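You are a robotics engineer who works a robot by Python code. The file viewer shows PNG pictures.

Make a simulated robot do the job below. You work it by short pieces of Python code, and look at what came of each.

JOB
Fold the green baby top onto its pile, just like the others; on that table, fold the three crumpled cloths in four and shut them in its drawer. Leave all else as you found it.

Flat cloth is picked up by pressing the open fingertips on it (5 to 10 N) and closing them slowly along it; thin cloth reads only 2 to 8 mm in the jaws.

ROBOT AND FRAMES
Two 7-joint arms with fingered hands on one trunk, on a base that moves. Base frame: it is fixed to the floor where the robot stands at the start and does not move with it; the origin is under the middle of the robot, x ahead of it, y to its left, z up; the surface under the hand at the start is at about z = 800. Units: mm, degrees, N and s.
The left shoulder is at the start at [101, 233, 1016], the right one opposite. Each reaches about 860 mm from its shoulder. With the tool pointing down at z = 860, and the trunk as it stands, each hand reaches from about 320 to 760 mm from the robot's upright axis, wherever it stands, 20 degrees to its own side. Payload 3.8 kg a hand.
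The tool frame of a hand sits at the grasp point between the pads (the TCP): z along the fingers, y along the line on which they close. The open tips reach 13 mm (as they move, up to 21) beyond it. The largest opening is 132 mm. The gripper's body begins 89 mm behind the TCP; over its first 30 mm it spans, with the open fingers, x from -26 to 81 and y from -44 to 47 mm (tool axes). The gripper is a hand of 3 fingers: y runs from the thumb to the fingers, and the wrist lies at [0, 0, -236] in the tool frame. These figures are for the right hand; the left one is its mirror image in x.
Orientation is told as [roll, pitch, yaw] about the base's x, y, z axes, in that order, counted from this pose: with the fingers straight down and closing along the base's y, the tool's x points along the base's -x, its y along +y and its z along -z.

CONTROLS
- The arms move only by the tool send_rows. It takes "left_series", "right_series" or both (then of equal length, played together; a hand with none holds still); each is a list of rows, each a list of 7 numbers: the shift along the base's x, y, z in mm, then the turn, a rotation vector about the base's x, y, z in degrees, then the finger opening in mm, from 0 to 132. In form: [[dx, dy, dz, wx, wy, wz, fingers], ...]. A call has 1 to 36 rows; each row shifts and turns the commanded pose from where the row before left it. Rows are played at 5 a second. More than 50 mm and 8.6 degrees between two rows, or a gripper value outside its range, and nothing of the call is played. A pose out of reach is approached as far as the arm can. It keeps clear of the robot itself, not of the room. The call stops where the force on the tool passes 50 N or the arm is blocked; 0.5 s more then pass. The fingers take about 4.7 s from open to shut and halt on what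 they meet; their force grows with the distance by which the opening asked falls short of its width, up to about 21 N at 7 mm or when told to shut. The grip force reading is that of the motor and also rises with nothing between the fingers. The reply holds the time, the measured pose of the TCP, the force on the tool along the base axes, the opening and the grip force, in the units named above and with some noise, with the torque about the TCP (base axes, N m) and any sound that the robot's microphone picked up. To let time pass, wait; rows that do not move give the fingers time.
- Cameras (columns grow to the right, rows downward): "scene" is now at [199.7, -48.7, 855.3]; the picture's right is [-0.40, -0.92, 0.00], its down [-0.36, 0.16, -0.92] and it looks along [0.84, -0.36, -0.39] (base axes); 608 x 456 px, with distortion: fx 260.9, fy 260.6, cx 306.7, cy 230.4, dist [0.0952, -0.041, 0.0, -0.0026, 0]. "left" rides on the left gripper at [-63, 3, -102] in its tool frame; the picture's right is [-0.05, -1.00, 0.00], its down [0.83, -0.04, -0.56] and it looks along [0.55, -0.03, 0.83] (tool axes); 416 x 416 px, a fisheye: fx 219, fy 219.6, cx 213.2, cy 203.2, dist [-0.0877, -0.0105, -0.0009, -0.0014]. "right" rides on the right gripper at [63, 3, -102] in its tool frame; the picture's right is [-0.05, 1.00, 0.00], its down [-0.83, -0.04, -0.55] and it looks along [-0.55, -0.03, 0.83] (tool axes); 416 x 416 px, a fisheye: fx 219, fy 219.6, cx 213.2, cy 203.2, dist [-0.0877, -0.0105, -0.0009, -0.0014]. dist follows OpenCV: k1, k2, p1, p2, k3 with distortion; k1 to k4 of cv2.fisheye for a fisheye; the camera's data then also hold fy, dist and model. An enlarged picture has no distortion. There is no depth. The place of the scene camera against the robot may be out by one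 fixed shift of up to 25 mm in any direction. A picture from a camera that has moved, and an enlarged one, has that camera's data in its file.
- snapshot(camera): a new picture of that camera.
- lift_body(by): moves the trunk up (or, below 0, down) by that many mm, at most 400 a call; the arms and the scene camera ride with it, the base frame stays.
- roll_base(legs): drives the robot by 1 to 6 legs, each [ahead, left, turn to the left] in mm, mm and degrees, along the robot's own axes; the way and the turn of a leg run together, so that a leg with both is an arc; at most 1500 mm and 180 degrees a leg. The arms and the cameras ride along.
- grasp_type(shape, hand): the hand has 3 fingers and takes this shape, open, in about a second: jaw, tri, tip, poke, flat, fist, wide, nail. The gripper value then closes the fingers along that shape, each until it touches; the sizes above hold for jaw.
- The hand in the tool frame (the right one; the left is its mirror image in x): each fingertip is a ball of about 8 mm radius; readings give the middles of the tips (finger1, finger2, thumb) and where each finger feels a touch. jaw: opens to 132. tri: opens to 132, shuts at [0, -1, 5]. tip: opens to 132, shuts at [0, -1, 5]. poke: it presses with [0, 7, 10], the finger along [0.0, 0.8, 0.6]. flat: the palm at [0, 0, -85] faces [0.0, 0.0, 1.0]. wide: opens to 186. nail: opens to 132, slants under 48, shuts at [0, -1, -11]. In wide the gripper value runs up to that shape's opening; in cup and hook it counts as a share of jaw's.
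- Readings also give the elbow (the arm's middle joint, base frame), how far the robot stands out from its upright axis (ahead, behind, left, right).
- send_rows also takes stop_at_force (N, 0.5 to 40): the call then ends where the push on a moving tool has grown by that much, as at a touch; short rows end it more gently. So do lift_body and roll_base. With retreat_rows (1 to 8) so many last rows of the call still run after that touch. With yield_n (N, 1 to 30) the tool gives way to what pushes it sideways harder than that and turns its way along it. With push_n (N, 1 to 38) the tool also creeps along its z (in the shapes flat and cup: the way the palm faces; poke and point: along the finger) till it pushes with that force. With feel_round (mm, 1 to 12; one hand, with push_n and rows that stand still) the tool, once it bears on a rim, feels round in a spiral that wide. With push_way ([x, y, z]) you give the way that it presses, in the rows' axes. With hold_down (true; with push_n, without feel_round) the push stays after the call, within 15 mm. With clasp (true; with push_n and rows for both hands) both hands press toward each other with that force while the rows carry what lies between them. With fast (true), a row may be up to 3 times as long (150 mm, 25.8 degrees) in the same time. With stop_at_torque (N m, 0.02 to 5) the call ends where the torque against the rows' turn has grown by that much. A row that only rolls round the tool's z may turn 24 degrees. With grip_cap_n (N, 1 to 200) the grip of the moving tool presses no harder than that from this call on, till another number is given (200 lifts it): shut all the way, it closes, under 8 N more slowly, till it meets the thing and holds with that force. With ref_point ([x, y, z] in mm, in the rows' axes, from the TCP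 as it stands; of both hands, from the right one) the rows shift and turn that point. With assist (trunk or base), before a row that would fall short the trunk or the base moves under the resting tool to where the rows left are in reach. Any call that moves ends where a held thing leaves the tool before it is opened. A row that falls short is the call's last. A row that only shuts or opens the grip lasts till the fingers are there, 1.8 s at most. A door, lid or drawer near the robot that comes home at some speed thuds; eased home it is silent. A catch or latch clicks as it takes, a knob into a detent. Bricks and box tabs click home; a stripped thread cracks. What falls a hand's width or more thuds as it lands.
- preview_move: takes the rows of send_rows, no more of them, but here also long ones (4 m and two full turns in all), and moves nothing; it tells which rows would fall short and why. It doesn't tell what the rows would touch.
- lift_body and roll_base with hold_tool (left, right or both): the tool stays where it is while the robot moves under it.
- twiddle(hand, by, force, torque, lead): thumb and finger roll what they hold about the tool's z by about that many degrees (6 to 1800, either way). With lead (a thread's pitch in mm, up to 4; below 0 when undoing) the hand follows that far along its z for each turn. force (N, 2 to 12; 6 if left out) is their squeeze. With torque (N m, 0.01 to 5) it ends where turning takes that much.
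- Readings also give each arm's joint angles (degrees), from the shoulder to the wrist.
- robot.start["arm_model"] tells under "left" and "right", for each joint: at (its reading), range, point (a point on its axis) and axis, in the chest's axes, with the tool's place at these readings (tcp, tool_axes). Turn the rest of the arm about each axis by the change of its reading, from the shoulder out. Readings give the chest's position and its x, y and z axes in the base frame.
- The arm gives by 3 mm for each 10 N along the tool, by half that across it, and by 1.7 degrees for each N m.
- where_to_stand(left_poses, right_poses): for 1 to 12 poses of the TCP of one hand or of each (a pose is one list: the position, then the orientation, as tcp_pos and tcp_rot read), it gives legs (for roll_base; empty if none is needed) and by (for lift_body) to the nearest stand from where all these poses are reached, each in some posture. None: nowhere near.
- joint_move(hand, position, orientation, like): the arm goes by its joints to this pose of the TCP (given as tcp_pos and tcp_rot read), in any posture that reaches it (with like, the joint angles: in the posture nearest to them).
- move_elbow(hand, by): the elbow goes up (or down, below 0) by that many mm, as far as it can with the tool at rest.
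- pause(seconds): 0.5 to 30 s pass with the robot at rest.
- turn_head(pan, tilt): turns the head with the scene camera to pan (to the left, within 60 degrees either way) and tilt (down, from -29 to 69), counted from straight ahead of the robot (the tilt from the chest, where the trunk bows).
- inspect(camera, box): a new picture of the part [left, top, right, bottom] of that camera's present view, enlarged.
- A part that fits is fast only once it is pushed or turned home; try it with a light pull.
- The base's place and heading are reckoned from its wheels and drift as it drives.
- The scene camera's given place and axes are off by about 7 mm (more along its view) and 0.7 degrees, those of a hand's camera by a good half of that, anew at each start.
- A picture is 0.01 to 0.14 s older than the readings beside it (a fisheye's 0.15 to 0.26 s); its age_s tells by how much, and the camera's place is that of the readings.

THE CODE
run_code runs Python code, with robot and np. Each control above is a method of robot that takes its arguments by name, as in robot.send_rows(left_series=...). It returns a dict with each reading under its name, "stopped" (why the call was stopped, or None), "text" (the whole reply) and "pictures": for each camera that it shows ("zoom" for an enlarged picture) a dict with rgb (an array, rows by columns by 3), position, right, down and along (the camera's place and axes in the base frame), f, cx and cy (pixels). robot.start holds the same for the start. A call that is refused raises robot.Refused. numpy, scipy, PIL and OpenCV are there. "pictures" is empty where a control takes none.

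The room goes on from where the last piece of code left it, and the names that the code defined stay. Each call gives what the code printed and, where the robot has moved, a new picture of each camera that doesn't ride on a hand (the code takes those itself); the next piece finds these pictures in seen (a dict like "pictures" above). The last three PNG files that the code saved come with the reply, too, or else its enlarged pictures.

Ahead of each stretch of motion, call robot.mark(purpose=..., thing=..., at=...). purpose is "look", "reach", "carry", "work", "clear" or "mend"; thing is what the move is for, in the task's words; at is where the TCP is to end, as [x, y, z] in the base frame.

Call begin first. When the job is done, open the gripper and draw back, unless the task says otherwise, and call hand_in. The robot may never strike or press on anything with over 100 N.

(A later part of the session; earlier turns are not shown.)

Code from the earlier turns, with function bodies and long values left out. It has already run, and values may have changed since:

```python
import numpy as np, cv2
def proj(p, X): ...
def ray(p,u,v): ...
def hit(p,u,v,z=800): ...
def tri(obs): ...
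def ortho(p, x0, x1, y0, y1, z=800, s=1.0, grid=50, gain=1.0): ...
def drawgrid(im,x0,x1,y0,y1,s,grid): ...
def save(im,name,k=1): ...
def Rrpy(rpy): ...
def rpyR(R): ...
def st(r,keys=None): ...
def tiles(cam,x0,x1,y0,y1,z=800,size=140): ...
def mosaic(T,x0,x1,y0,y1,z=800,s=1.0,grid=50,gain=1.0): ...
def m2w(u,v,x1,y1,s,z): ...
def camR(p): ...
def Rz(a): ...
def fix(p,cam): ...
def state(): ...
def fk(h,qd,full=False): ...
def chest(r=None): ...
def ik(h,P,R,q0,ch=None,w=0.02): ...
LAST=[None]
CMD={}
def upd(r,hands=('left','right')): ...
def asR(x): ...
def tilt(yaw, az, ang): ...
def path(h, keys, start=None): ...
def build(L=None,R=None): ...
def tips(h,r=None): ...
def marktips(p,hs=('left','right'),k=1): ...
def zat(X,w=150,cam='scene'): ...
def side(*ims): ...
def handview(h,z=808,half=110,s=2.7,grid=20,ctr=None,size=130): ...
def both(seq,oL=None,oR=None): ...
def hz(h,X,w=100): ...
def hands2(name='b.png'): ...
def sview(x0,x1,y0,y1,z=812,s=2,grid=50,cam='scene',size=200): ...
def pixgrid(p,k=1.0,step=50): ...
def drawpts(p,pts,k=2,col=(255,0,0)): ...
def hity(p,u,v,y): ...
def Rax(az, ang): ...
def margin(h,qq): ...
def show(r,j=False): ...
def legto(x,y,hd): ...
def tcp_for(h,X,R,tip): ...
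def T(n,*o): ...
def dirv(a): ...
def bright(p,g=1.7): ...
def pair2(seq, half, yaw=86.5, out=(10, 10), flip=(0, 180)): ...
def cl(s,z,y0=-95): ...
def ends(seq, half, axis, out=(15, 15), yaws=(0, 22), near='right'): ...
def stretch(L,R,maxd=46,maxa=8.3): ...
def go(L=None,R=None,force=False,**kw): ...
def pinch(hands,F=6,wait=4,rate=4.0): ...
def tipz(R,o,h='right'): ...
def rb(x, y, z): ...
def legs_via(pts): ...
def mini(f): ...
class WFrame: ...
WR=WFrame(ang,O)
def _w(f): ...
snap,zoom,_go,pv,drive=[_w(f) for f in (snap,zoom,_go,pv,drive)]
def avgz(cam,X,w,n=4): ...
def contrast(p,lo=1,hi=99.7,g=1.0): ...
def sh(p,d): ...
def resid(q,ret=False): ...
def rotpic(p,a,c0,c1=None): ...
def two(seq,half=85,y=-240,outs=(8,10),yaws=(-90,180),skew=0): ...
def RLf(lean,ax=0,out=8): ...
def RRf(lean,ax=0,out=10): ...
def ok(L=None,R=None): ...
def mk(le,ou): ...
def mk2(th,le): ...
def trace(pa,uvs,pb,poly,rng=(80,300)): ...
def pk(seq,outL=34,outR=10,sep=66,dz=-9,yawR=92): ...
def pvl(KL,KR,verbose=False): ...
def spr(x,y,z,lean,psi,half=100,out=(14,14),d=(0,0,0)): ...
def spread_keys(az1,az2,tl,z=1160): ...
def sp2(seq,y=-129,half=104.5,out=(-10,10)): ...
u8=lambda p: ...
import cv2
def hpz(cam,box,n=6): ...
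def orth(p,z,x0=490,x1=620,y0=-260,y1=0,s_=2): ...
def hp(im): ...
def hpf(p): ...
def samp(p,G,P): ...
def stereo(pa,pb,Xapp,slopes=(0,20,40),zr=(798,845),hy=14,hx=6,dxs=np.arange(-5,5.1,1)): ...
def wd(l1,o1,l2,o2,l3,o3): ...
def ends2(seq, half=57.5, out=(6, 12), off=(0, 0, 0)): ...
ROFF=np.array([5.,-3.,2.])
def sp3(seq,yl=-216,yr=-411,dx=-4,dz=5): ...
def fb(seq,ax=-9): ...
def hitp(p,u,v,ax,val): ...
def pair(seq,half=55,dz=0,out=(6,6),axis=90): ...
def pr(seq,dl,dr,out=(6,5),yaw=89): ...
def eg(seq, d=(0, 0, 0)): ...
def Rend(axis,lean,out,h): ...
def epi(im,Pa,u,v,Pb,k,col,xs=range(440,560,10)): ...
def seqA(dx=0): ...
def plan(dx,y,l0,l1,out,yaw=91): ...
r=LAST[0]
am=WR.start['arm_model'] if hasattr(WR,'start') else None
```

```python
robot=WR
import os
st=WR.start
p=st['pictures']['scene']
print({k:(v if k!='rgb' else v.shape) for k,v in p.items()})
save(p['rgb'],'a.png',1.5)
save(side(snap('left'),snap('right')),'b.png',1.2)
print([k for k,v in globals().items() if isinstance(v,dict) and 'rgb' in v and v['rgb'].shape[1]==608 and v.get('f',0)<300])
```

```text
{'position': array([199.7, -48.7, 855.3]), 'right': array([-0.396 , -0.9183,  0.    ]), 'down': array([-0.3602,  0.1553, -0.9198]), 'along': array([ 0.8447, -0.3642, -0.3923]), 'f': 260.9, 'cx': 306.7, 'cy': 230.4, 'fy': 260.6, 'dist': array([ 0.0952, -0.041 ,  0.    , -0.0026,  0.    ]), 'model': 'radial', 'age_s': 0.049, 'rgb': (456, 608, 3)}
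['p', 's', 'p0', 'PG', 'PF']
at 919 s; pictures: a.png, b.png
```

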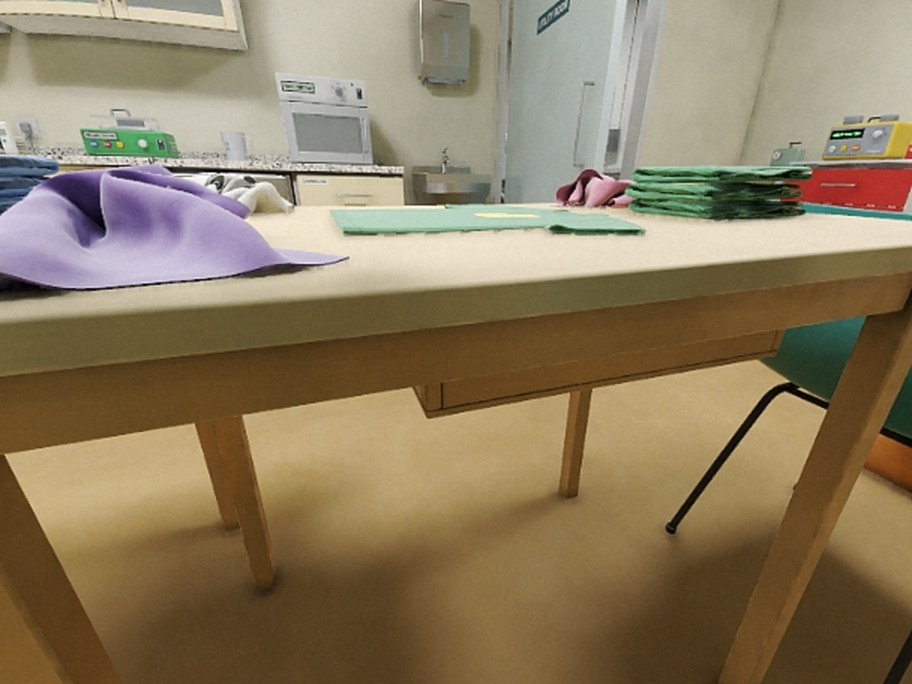

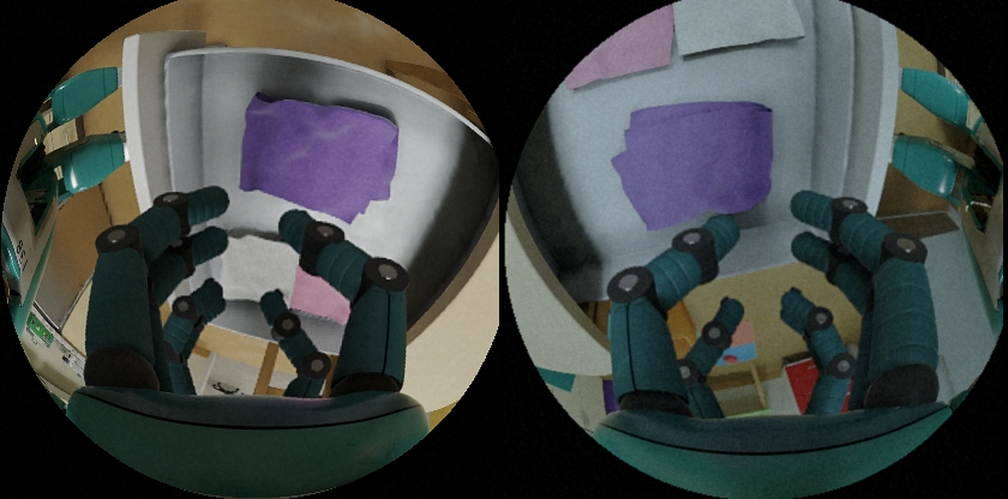

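```python
robot=WR
A=zoom('left',[0,60,150,330]); B=zoom('right',[290,50,416,330])
ims=[]
for P in (A,B):
    im=np.clip(P['rgb'].astype(float)*(1.2 if P is A else 1.8),0,255).astype(np.uint8); im=cv2.resize(im,None,fx=1.7,fy=1.7,interpolation=cv2.INTER_CUBIC)
    for x,col in ((-510,(255,255,0)),(-690,(255,0,0)),(-900,(0,0,255))):
        for y in range(-200,560,25):
            try:
                q=np.array(proj(P,np.array([x,y,0.])))*1.7
                if 0<=q[0]<im.shape[1] and 0<=q[1]<im.shape[0]: cv2.circle(im,(int(q[0]),int(q[1])),2,col,-1)
            except Exception as e: pass
    ims.append(im)
save(np.hstack(ims),'a.png',1)
```

```text
at 919 s; pictures: a.png
```

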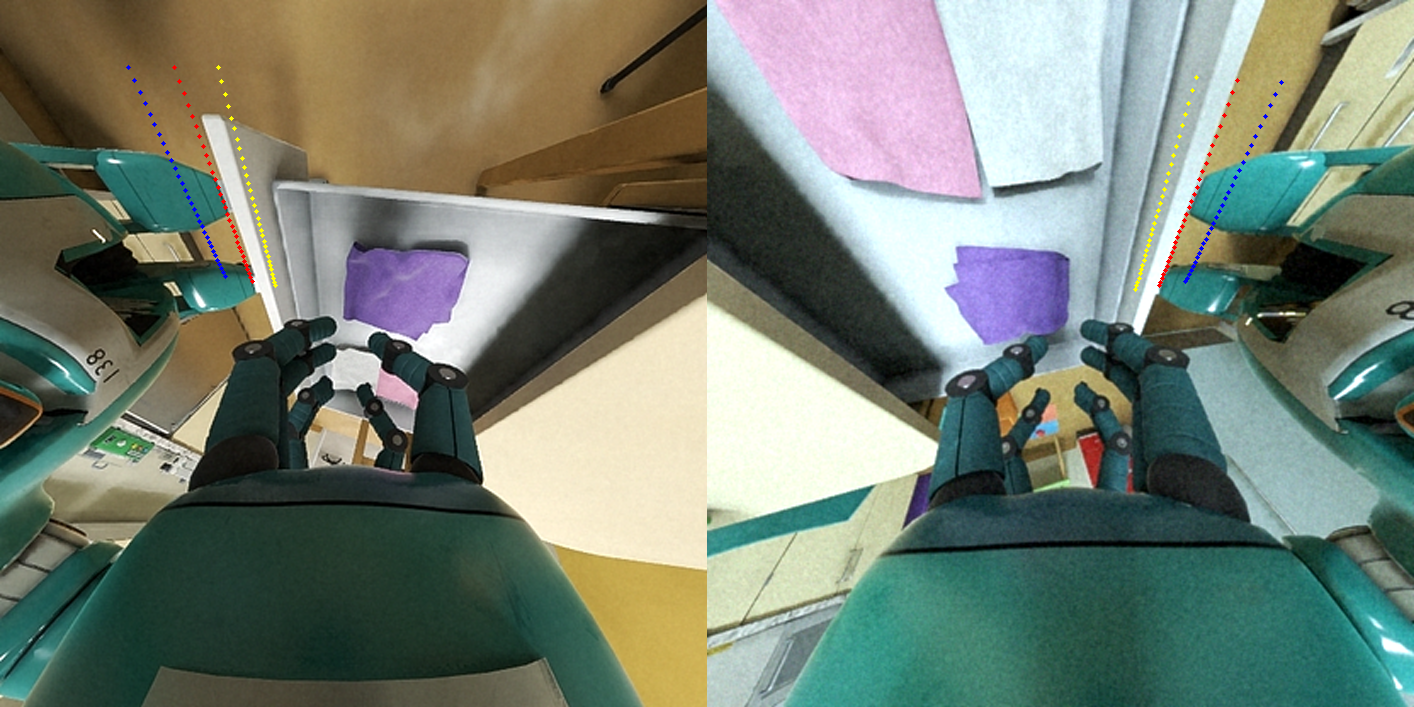

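```python
robot=WR
WR.mark(purpose='reach',thing='drawer handle',at=[45,80,714])
r=drive([[-182,0,0]])
PS=zoom('scene',[230,280,470,420]); save(PS['rgb'],'a.png',1.6)
PR=snap('right'); save(side(snap('left'),PR),'b.png',1.2)
for y in (4,80,156): print(np.round(np.array(proj(PS,np.array([46.5,y,712.5])))*1.6))
```

```text
L pos [30.6, 213.5, 840.7] rot [14.0, 11.0, 94.0] F [-1.0, 0.7, -1.0] open 25.6 grip 0.0 
R pos [27.4, 143.4, 840.5] rot [14.0, -11.0, 88.0] F [-0.4, 0.2, 0.2] open 24.3 grip 0.1 
   ['stops so far: 1']
base [-413.9, 173.1, 0.2] [550.0, 280.0, 420.0, 410.0]
[775. 238.]
[513. 247.]
[245. 256.]
at 920 s; pictures: scene, a.png, b.png
```

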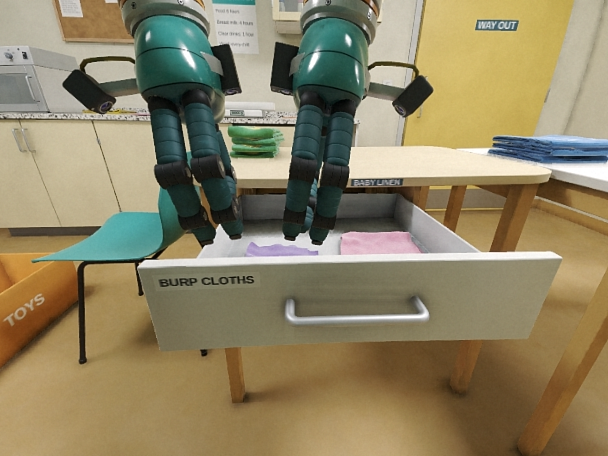

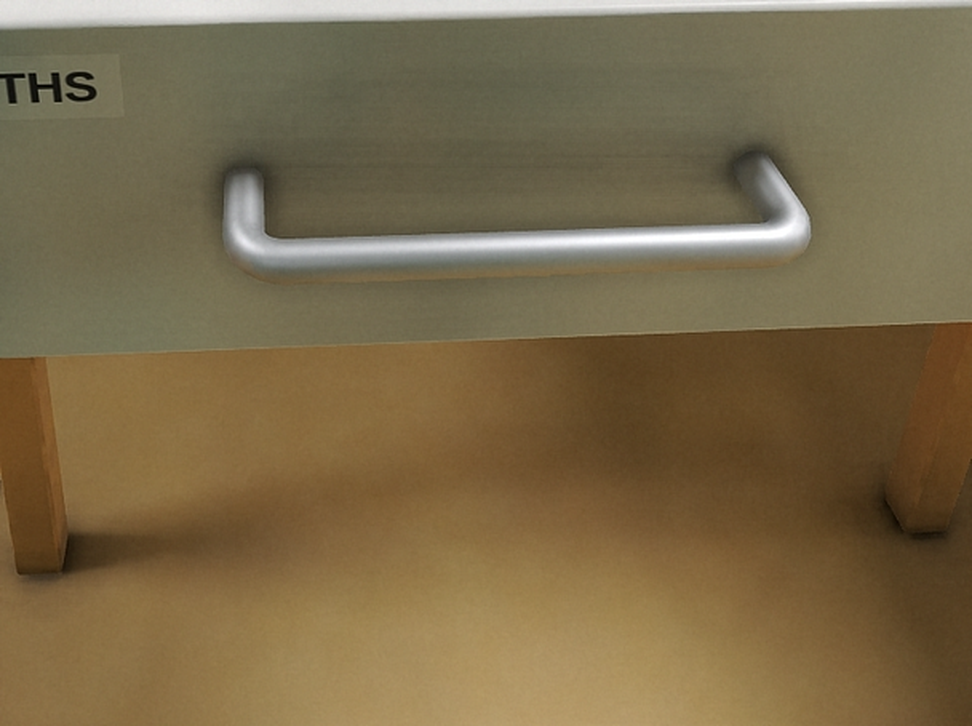

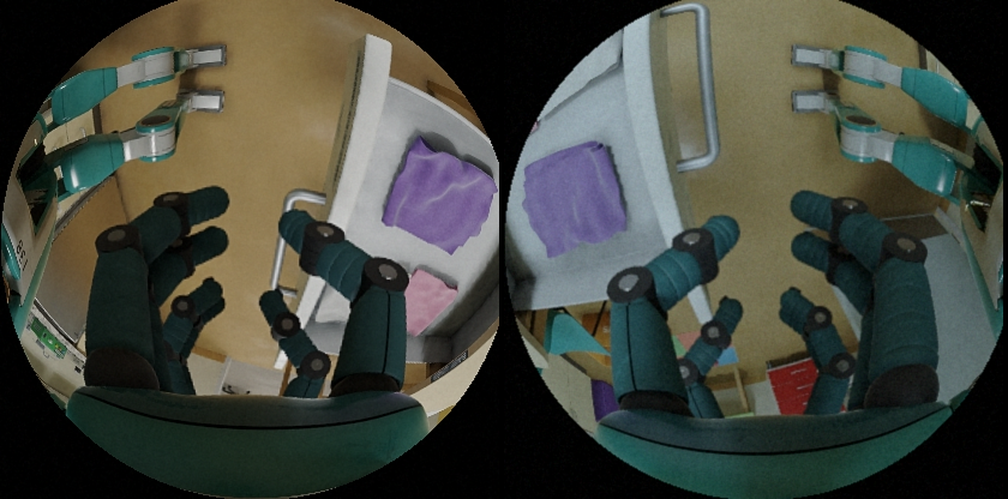

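```python
robot=WR
PR=zoom('right',[120,0,220,160]); PL=zoom('left',[205,140,315,270])
ims=[]
for P,g in ((PL,1.1),(PR,1.6)):
    im=np.clip(P['rgb'].astype(float)*g,0,255).astype(np.uint8); im=cv2.resize(im,None,fx=1.6,fy=1.6,interpolation=cv2.INTER_CUBIC)
    off=np.zeros(3) if P is PL else -np.array(ROFF)
    for y in range(4,157,8):
        q=np.array(proj(P,np.array([46.5,y,712.5])+off))*1.6; cv2.circle(im,(int(q[0]),int(q[1])),2,(255,0,0),-1)
    ims.append(im)
save(np.hstack(ims),'a.png',1)
KLx=[(np.array([20,330,900.]),Rax(0,0)@Rax(-90,5)@asR(91),40)]+[(None,None,None)]*4
for (l0,l1,out) in ((45,50,10),(42,50,10),(45,45,5),(40,48,8)):
    P=plan(-5,80,l0,l1,out); P[0]=(P[1][0]-50*P[1][1][:,2],P[0][1],34)
    print(l0,l1,out,pvl(KLx,P)[:200])
```

```text
45 50 10 every row is in reach
42 50 10 every row is in reach
45 45 5 every row is in reach
40 48 8 every row is in reach
at 920 s; pictures: scene, a.png
```

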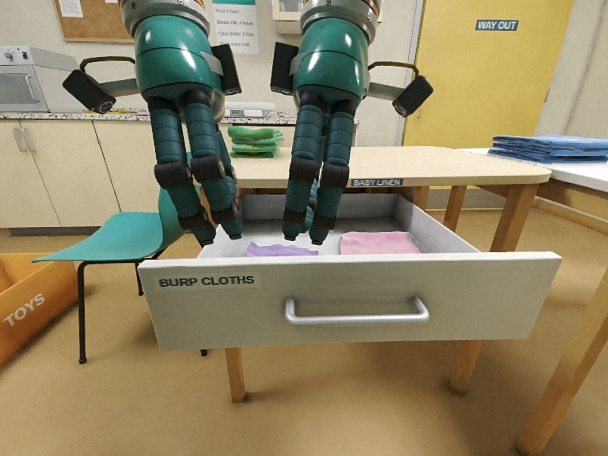

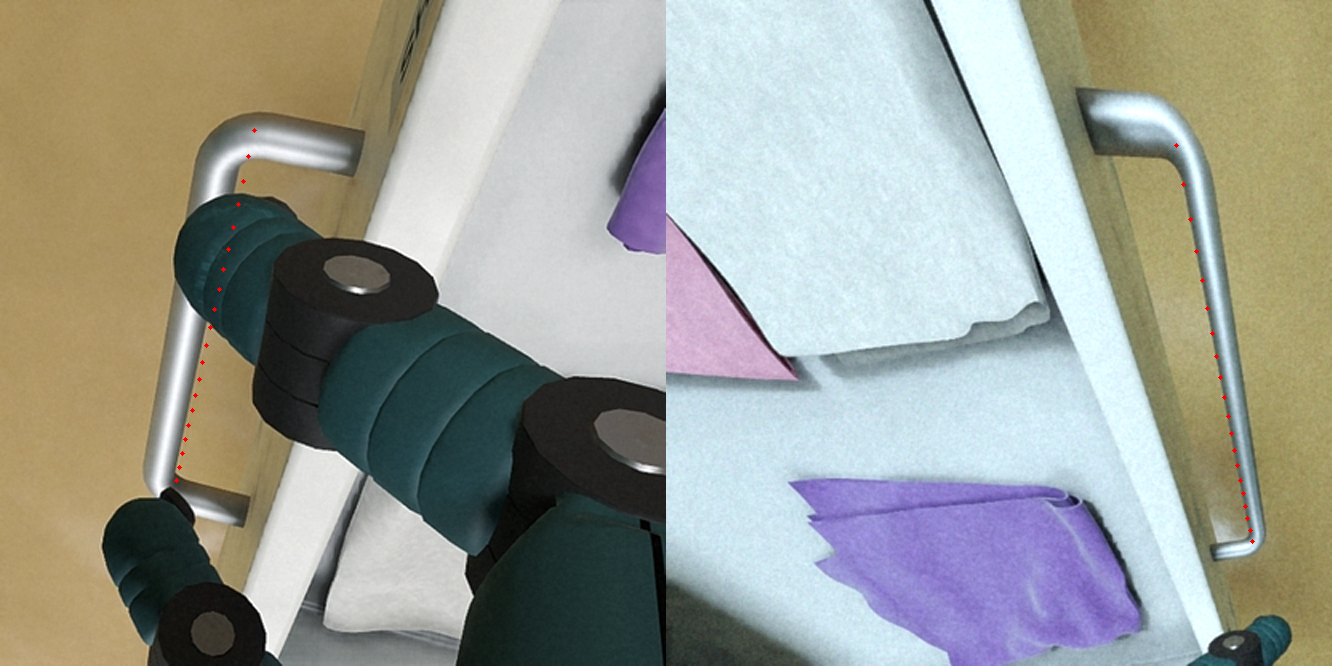

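```python
robot=WR
RH=Rax(0,45)@Rax(90,8)@asR(90); B0=np.array([35.5,80,710.5])
kR=[(4,(8,112,805),Rax(0,17)@Rax(90,10)@asR(90),28),(4,B0-35*RH[:,2],RH,28)]
print(ok(None,kR))
r=go(None,kR); show(r,True)
PR=zoom('right',[130,90,290,250])
im=np.clip(PR['rgb'].astype(float)*1.5,0,255).astype(np.uint8); im=cv2.resize(im,None,fx=2,fy=2,interpolation=cv2.INTER_CUBIC)
for y in range(4,157,8):
    q=np.array(proj(PR,np.array([B0[0],y,B0[2]])))*2; cv2.circle(im,(int(q[0]),int(q[1])),2,(255,0,0),-1)
save(im,'a.png',1)
```

```text
(True, 'every row is in reach')
L pos [30.5, 213.5, 840.5] rot [14.0, 11.0, 94.0] F [-1.0, 0.7, -0.7] open 25.6 grip 0.1 
R pos [10.9, 74.5, 735.0] rot [-45.0, -6.0, 96.0] F [0.3, 0.3, 0.4] open 27.6 grip 0.0 
   ['stops so far: 1']
L pos [30.5, 213.5, 840.5] rot [14.0, 11.0, 94.0] F [-1.0, 0.7, -0.7] open 25.6 grip 0.1 q [97, 48, -62, 101, -81, 89, 75]
R pos [10.9, 74.5, 735.0] rot [-45.0, -6.0, 96.0] F [0.3, 0.3, 0.4] open 27.6 grip 0.0 q [93, 52, -105, 139, 6, -87, -59]
   ['stops so far: 1']
at 923 s; pictures: scene, a.png
```

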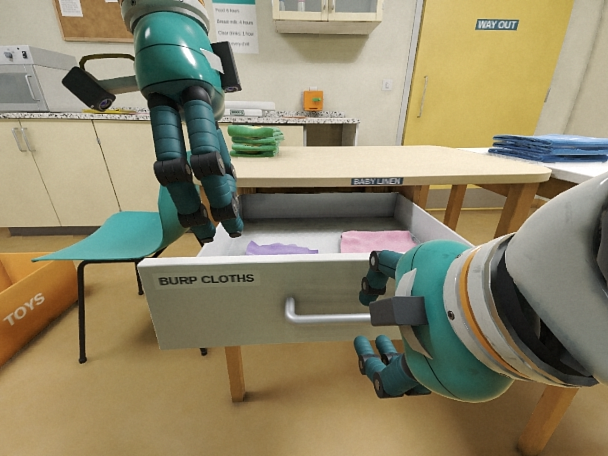

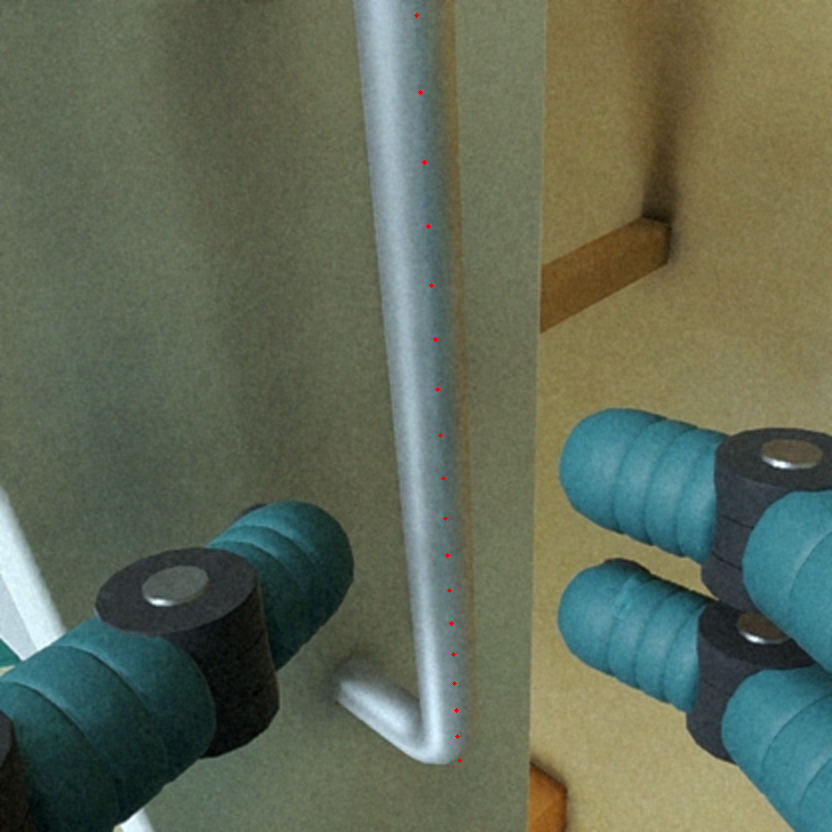

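```python
robot=WR
Bg=B0-1.5*RH[:,1]-3*RH[:,2]
r=go(None,[(3,Bg,RH,26),(4,None,None,0),(2,None,None,0)])
print(r['right_torque'],r.get('right_touch'))
save(np.clip(zoom('right',[130,90,290,250])['rgb']*1.5,0,255).astype(np.uint8),'a.png',1.8)
```

```text
L pos [30.4, 213.5, 840.3] rot [14.0, 11.0, 94.0] F [-1.0, 0.6, -0.6] open 25.6 grip 0.0 
R pos [34.7, 80.3, 714.4] rot [-45.0, -6.0, 96.0] F [1.4, -0.0, 3.0] open 13.3 grip 20.6 
   ['right_touch: [[12.2, 4.8, 3.6], [-10.7, 4.1, 6.1], [0.4, -7.0, 5.0]]', 'stops so far: 1']
[-0.01, 0.05, -0.02] [[12.2, 4.8, 3.6], [-10.7, 4.1, 6.1], [0.4, -7.0, 5.0]]
at 925 s; pictures: scene, a.png
```

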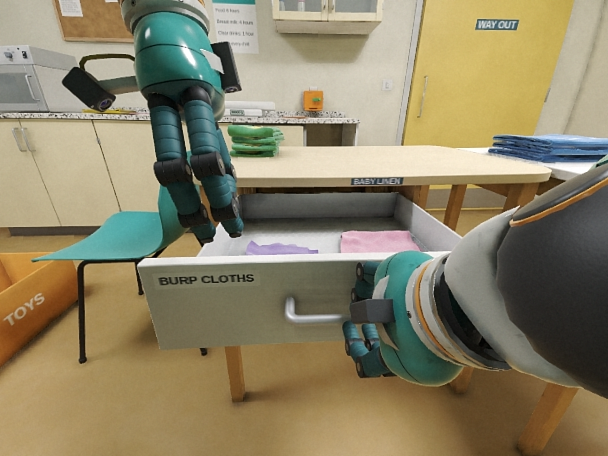

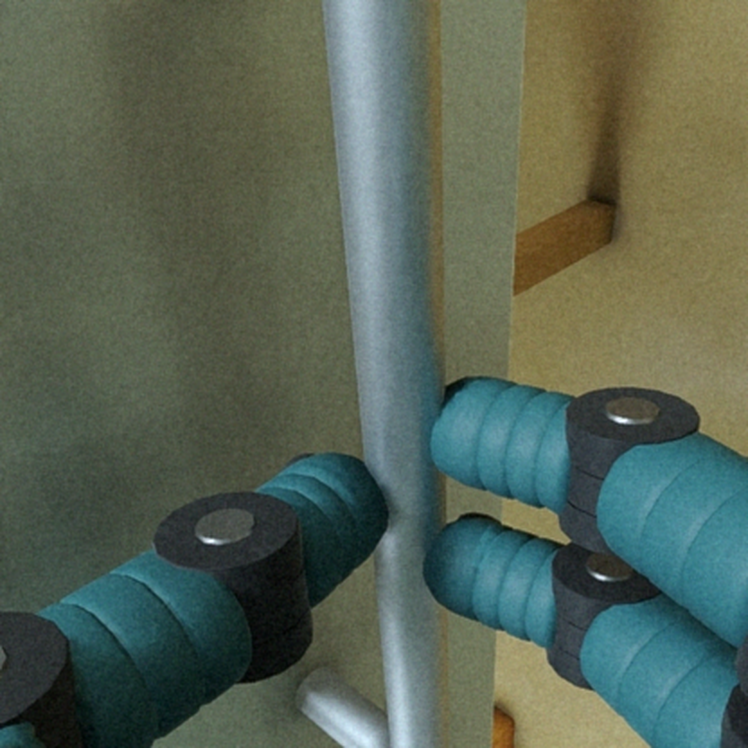

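```python
robot=WR
P0=CMD['right'][0].copy(); print(P0)
print(pvl(None,[(P0+[170,0,0],None,None),(P0+[345,0,0],None,None)]))
WR.mark(purpose='work',thing='drawer',at=[float(P0[0]+332),float(P0[1]),float(P0[2])])
k=[(1,P0+[8,0,0],None,0),(1,P0+[24,0,0],None,0),(10,P0+[274,0,0],None,0),(1,P0+[292,0,0],None,0),(1,P0+[304,0,0],None,0)]
r=go(None,k,yield_n=6); show(r,True)
print(r['right_torque'])
```

```text
[ 34.7  80.3 714.4]
every row is in reach
L pos [29.3, 213.2, 841.0] rot [14.0, 11.0, 94.0] F [-0.7, 0.5, -0.5] open 25.6 grip 0.0 
R pos [334.2, 80.3, 715.1] rot [-45.0, -6.0, 96.0] F [-9.9, -1.2, 4.0] open 13.5 grip 21.6 
   ['right_touch: [[12.0, 6.1, 3.6], [-11.1, 5.6, 4.7], [0.2, -4.8, 3.8]]', 'stops so far: 1']
L pos [29.3, 213.2, 841.0] rot [14.0, 11.0, 94.0] F [-0.7, 0.5, -0.5] open 25.6 grip 0.0 q [97, 48, -62, 101, -81, 89, 75]
R pos [334.2, 80.3, 715.1] rot [-45.0, -6.0, 96.0] F [-9.9, -1.2, 4.0] open 13.5 grip 21.6 q [103, 39, -102, 67, 40, -33, -91]
   ['right_touch: [[12.0, 6.1, 3.6], [-11.1, 5.6, 4.7], [0.2, -4.8, 3.8]]', 'stops so far: 1']
[0.01, 0.16, 0.01]
at 929 s; pictures: scene
```

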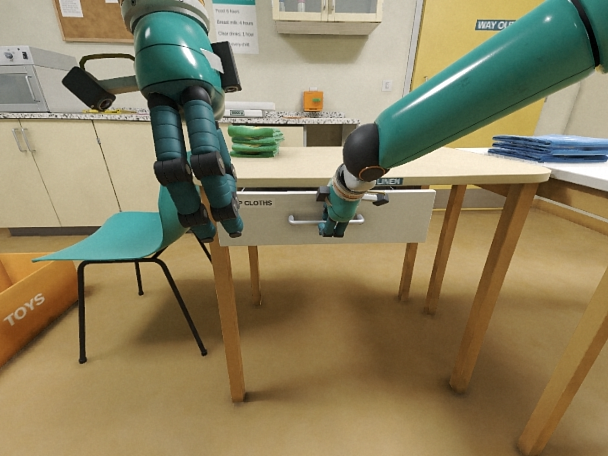

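```python
robot=WR
P1=np.array(LAST[0]['right_tcp_pos']); print(CMD['right'][0])
r=go(None,[(6,CMD['right'][0]+[24,0,0],None,0),(8,CMD['right'][0]+[44,0,0],None,0)],stop_at_force=9)
print(r['text'].split('\n')[0:2])
save(zoom('scene',[205,160,455,260])['rgb'],'a.png',1.6)
```

```text
[334.2  80.3 715.1]
STOPPED: stopped in row 13 (right hand): the force on the tool changed by as much as was asked; the commanded pose now lies on the row's line, as far along as the tool got
L pos [29.6, 213.5, 840.8] rot [14.0, 11.0, 94.0] F [-0.8, 0.3, -0.6] open 25.6 grip 0.1 
R pos [370.2, 80.3, 715.6] rot [-45.0, -6.0, 96.0] F [-6.4, -0.8, 3.3] open 13.7 grip 20.7 
   ['right_touch: [[12.5, 5.9, 4.7], [-11.4, 6.3, 3.6], [-0.8, -4.4, 4.7]]', 'heard: click', 'stops so far: 1', "stopped in row 13 (right hand): the force on the tool changed by as much as was asked; the commanded pose now lies on the row's line, as far along as the tool got"]
['clock: 931.9', 'left_tcp_pos: [1256.1, -577.0, 840.8]']
at 932 s; pictures: scene, a.png
```

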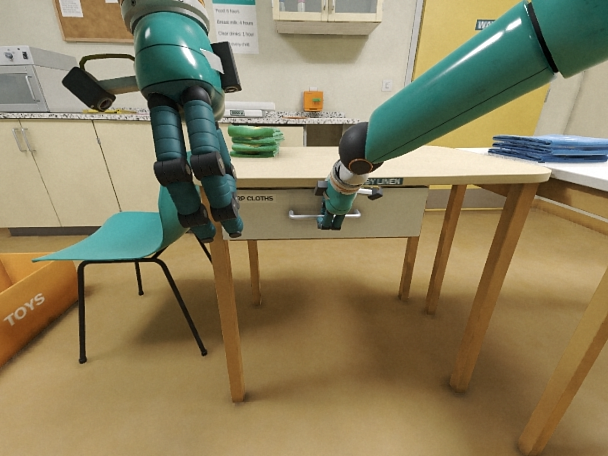

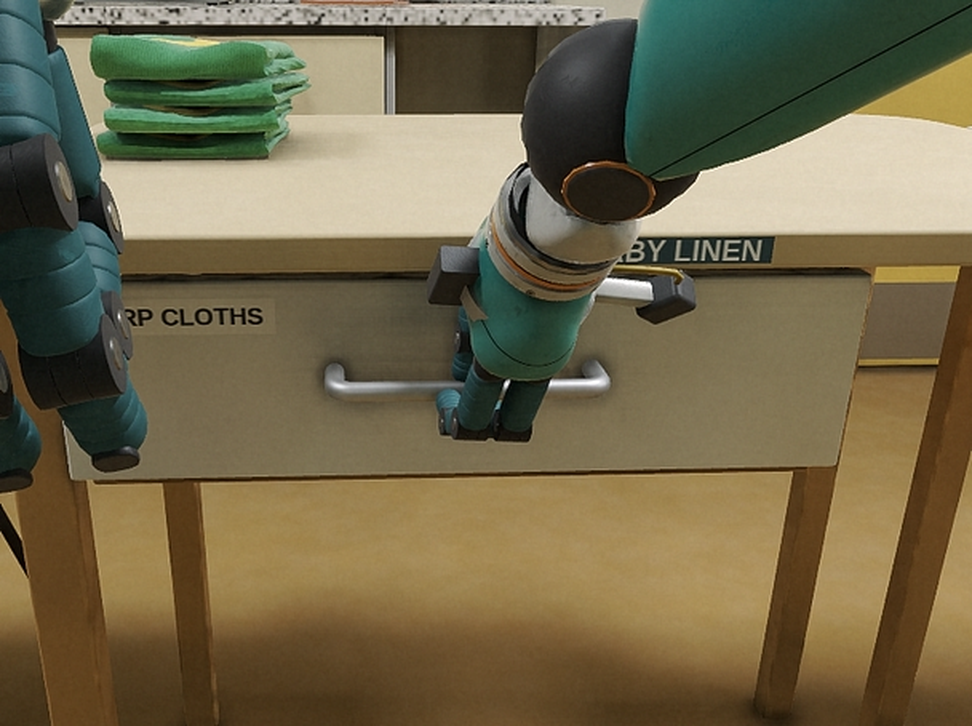

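```python
robot=WR
P2=CMD['right'][0].copy(); print(P2)
P2=np.array(LAST[0]['right_tcp_pos'])-[1,0,0]
kR=[(3,P2,None,28),(2,P2-45*RH[:,2],None,30),(7,(130,-20,850),Rax(0,15)@Rax(90,8)@asR(90),60)]
kL=[(5,None,None,None),(7,None,None,60)]
print(ok(kL,kR))
WR.mark(purpose='clear',thing='drawer',at=[130,-20,850])
r=go(kL,kR)
save(zoom('scene',[205,160,455,260])['rgb'],'a.png',1.6)
save(zoom('scene',[215,112,295,166])['rgb'],'b.png',1.6)
```

```text
[370.2  80.3 715.6]
(True, 'every row is in reach')
L pos [30.4, 213.6, 840.2] rot [14.0, 11.0, 94.0] F [-0.7, 0.5, -1.0] open 59.9 grip 0.1 
R pos [131.4, -20.3, 848.4] rot [-15.0, -8.0, 92.0] F [-0.1, 0.2, 0.7] open 59.9 grip 0.0 
   ['stops so far: 1']
at 936 s; pictures: scene, a.png, b.png
```

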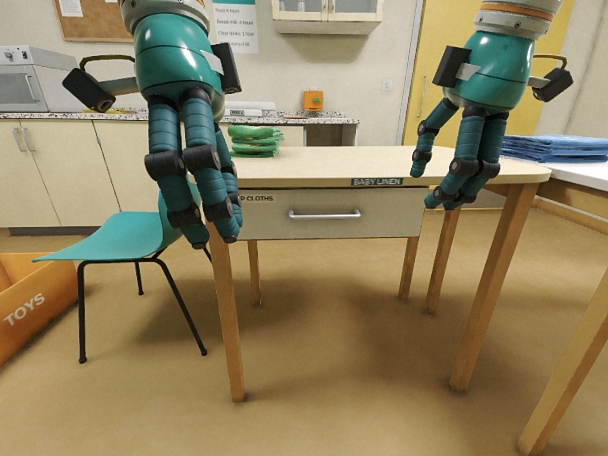

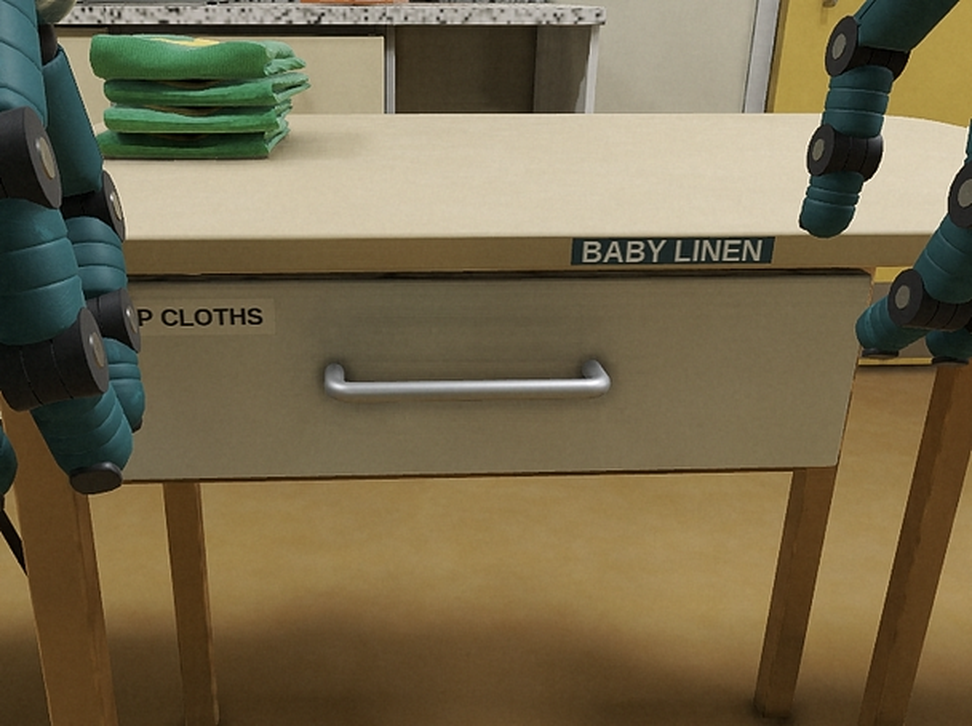

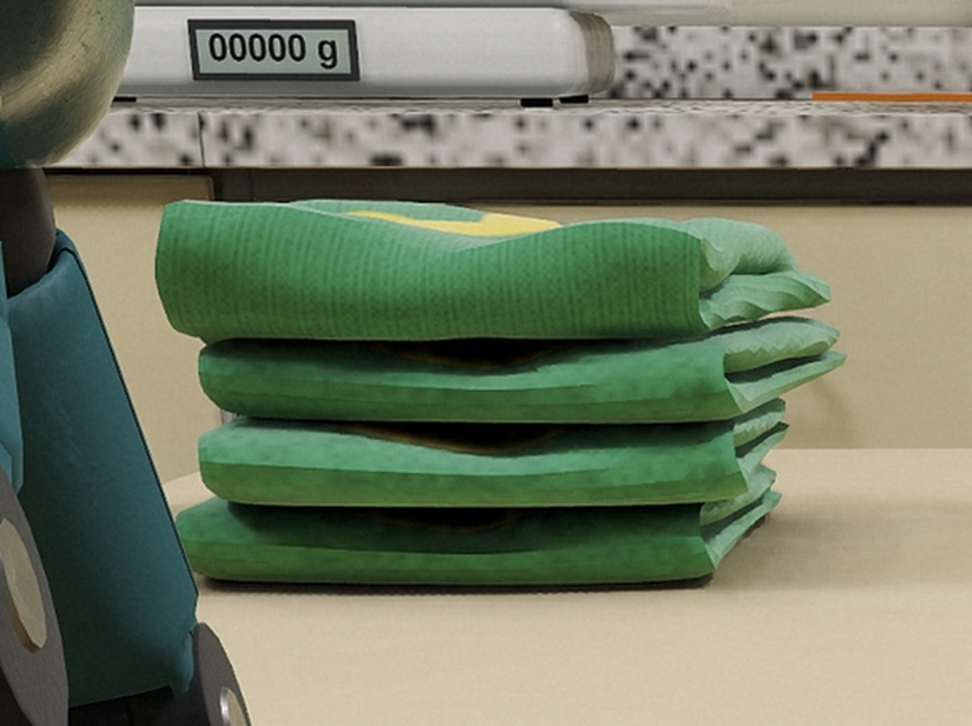

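Request:
hand_in()

```text
Handed in.
```

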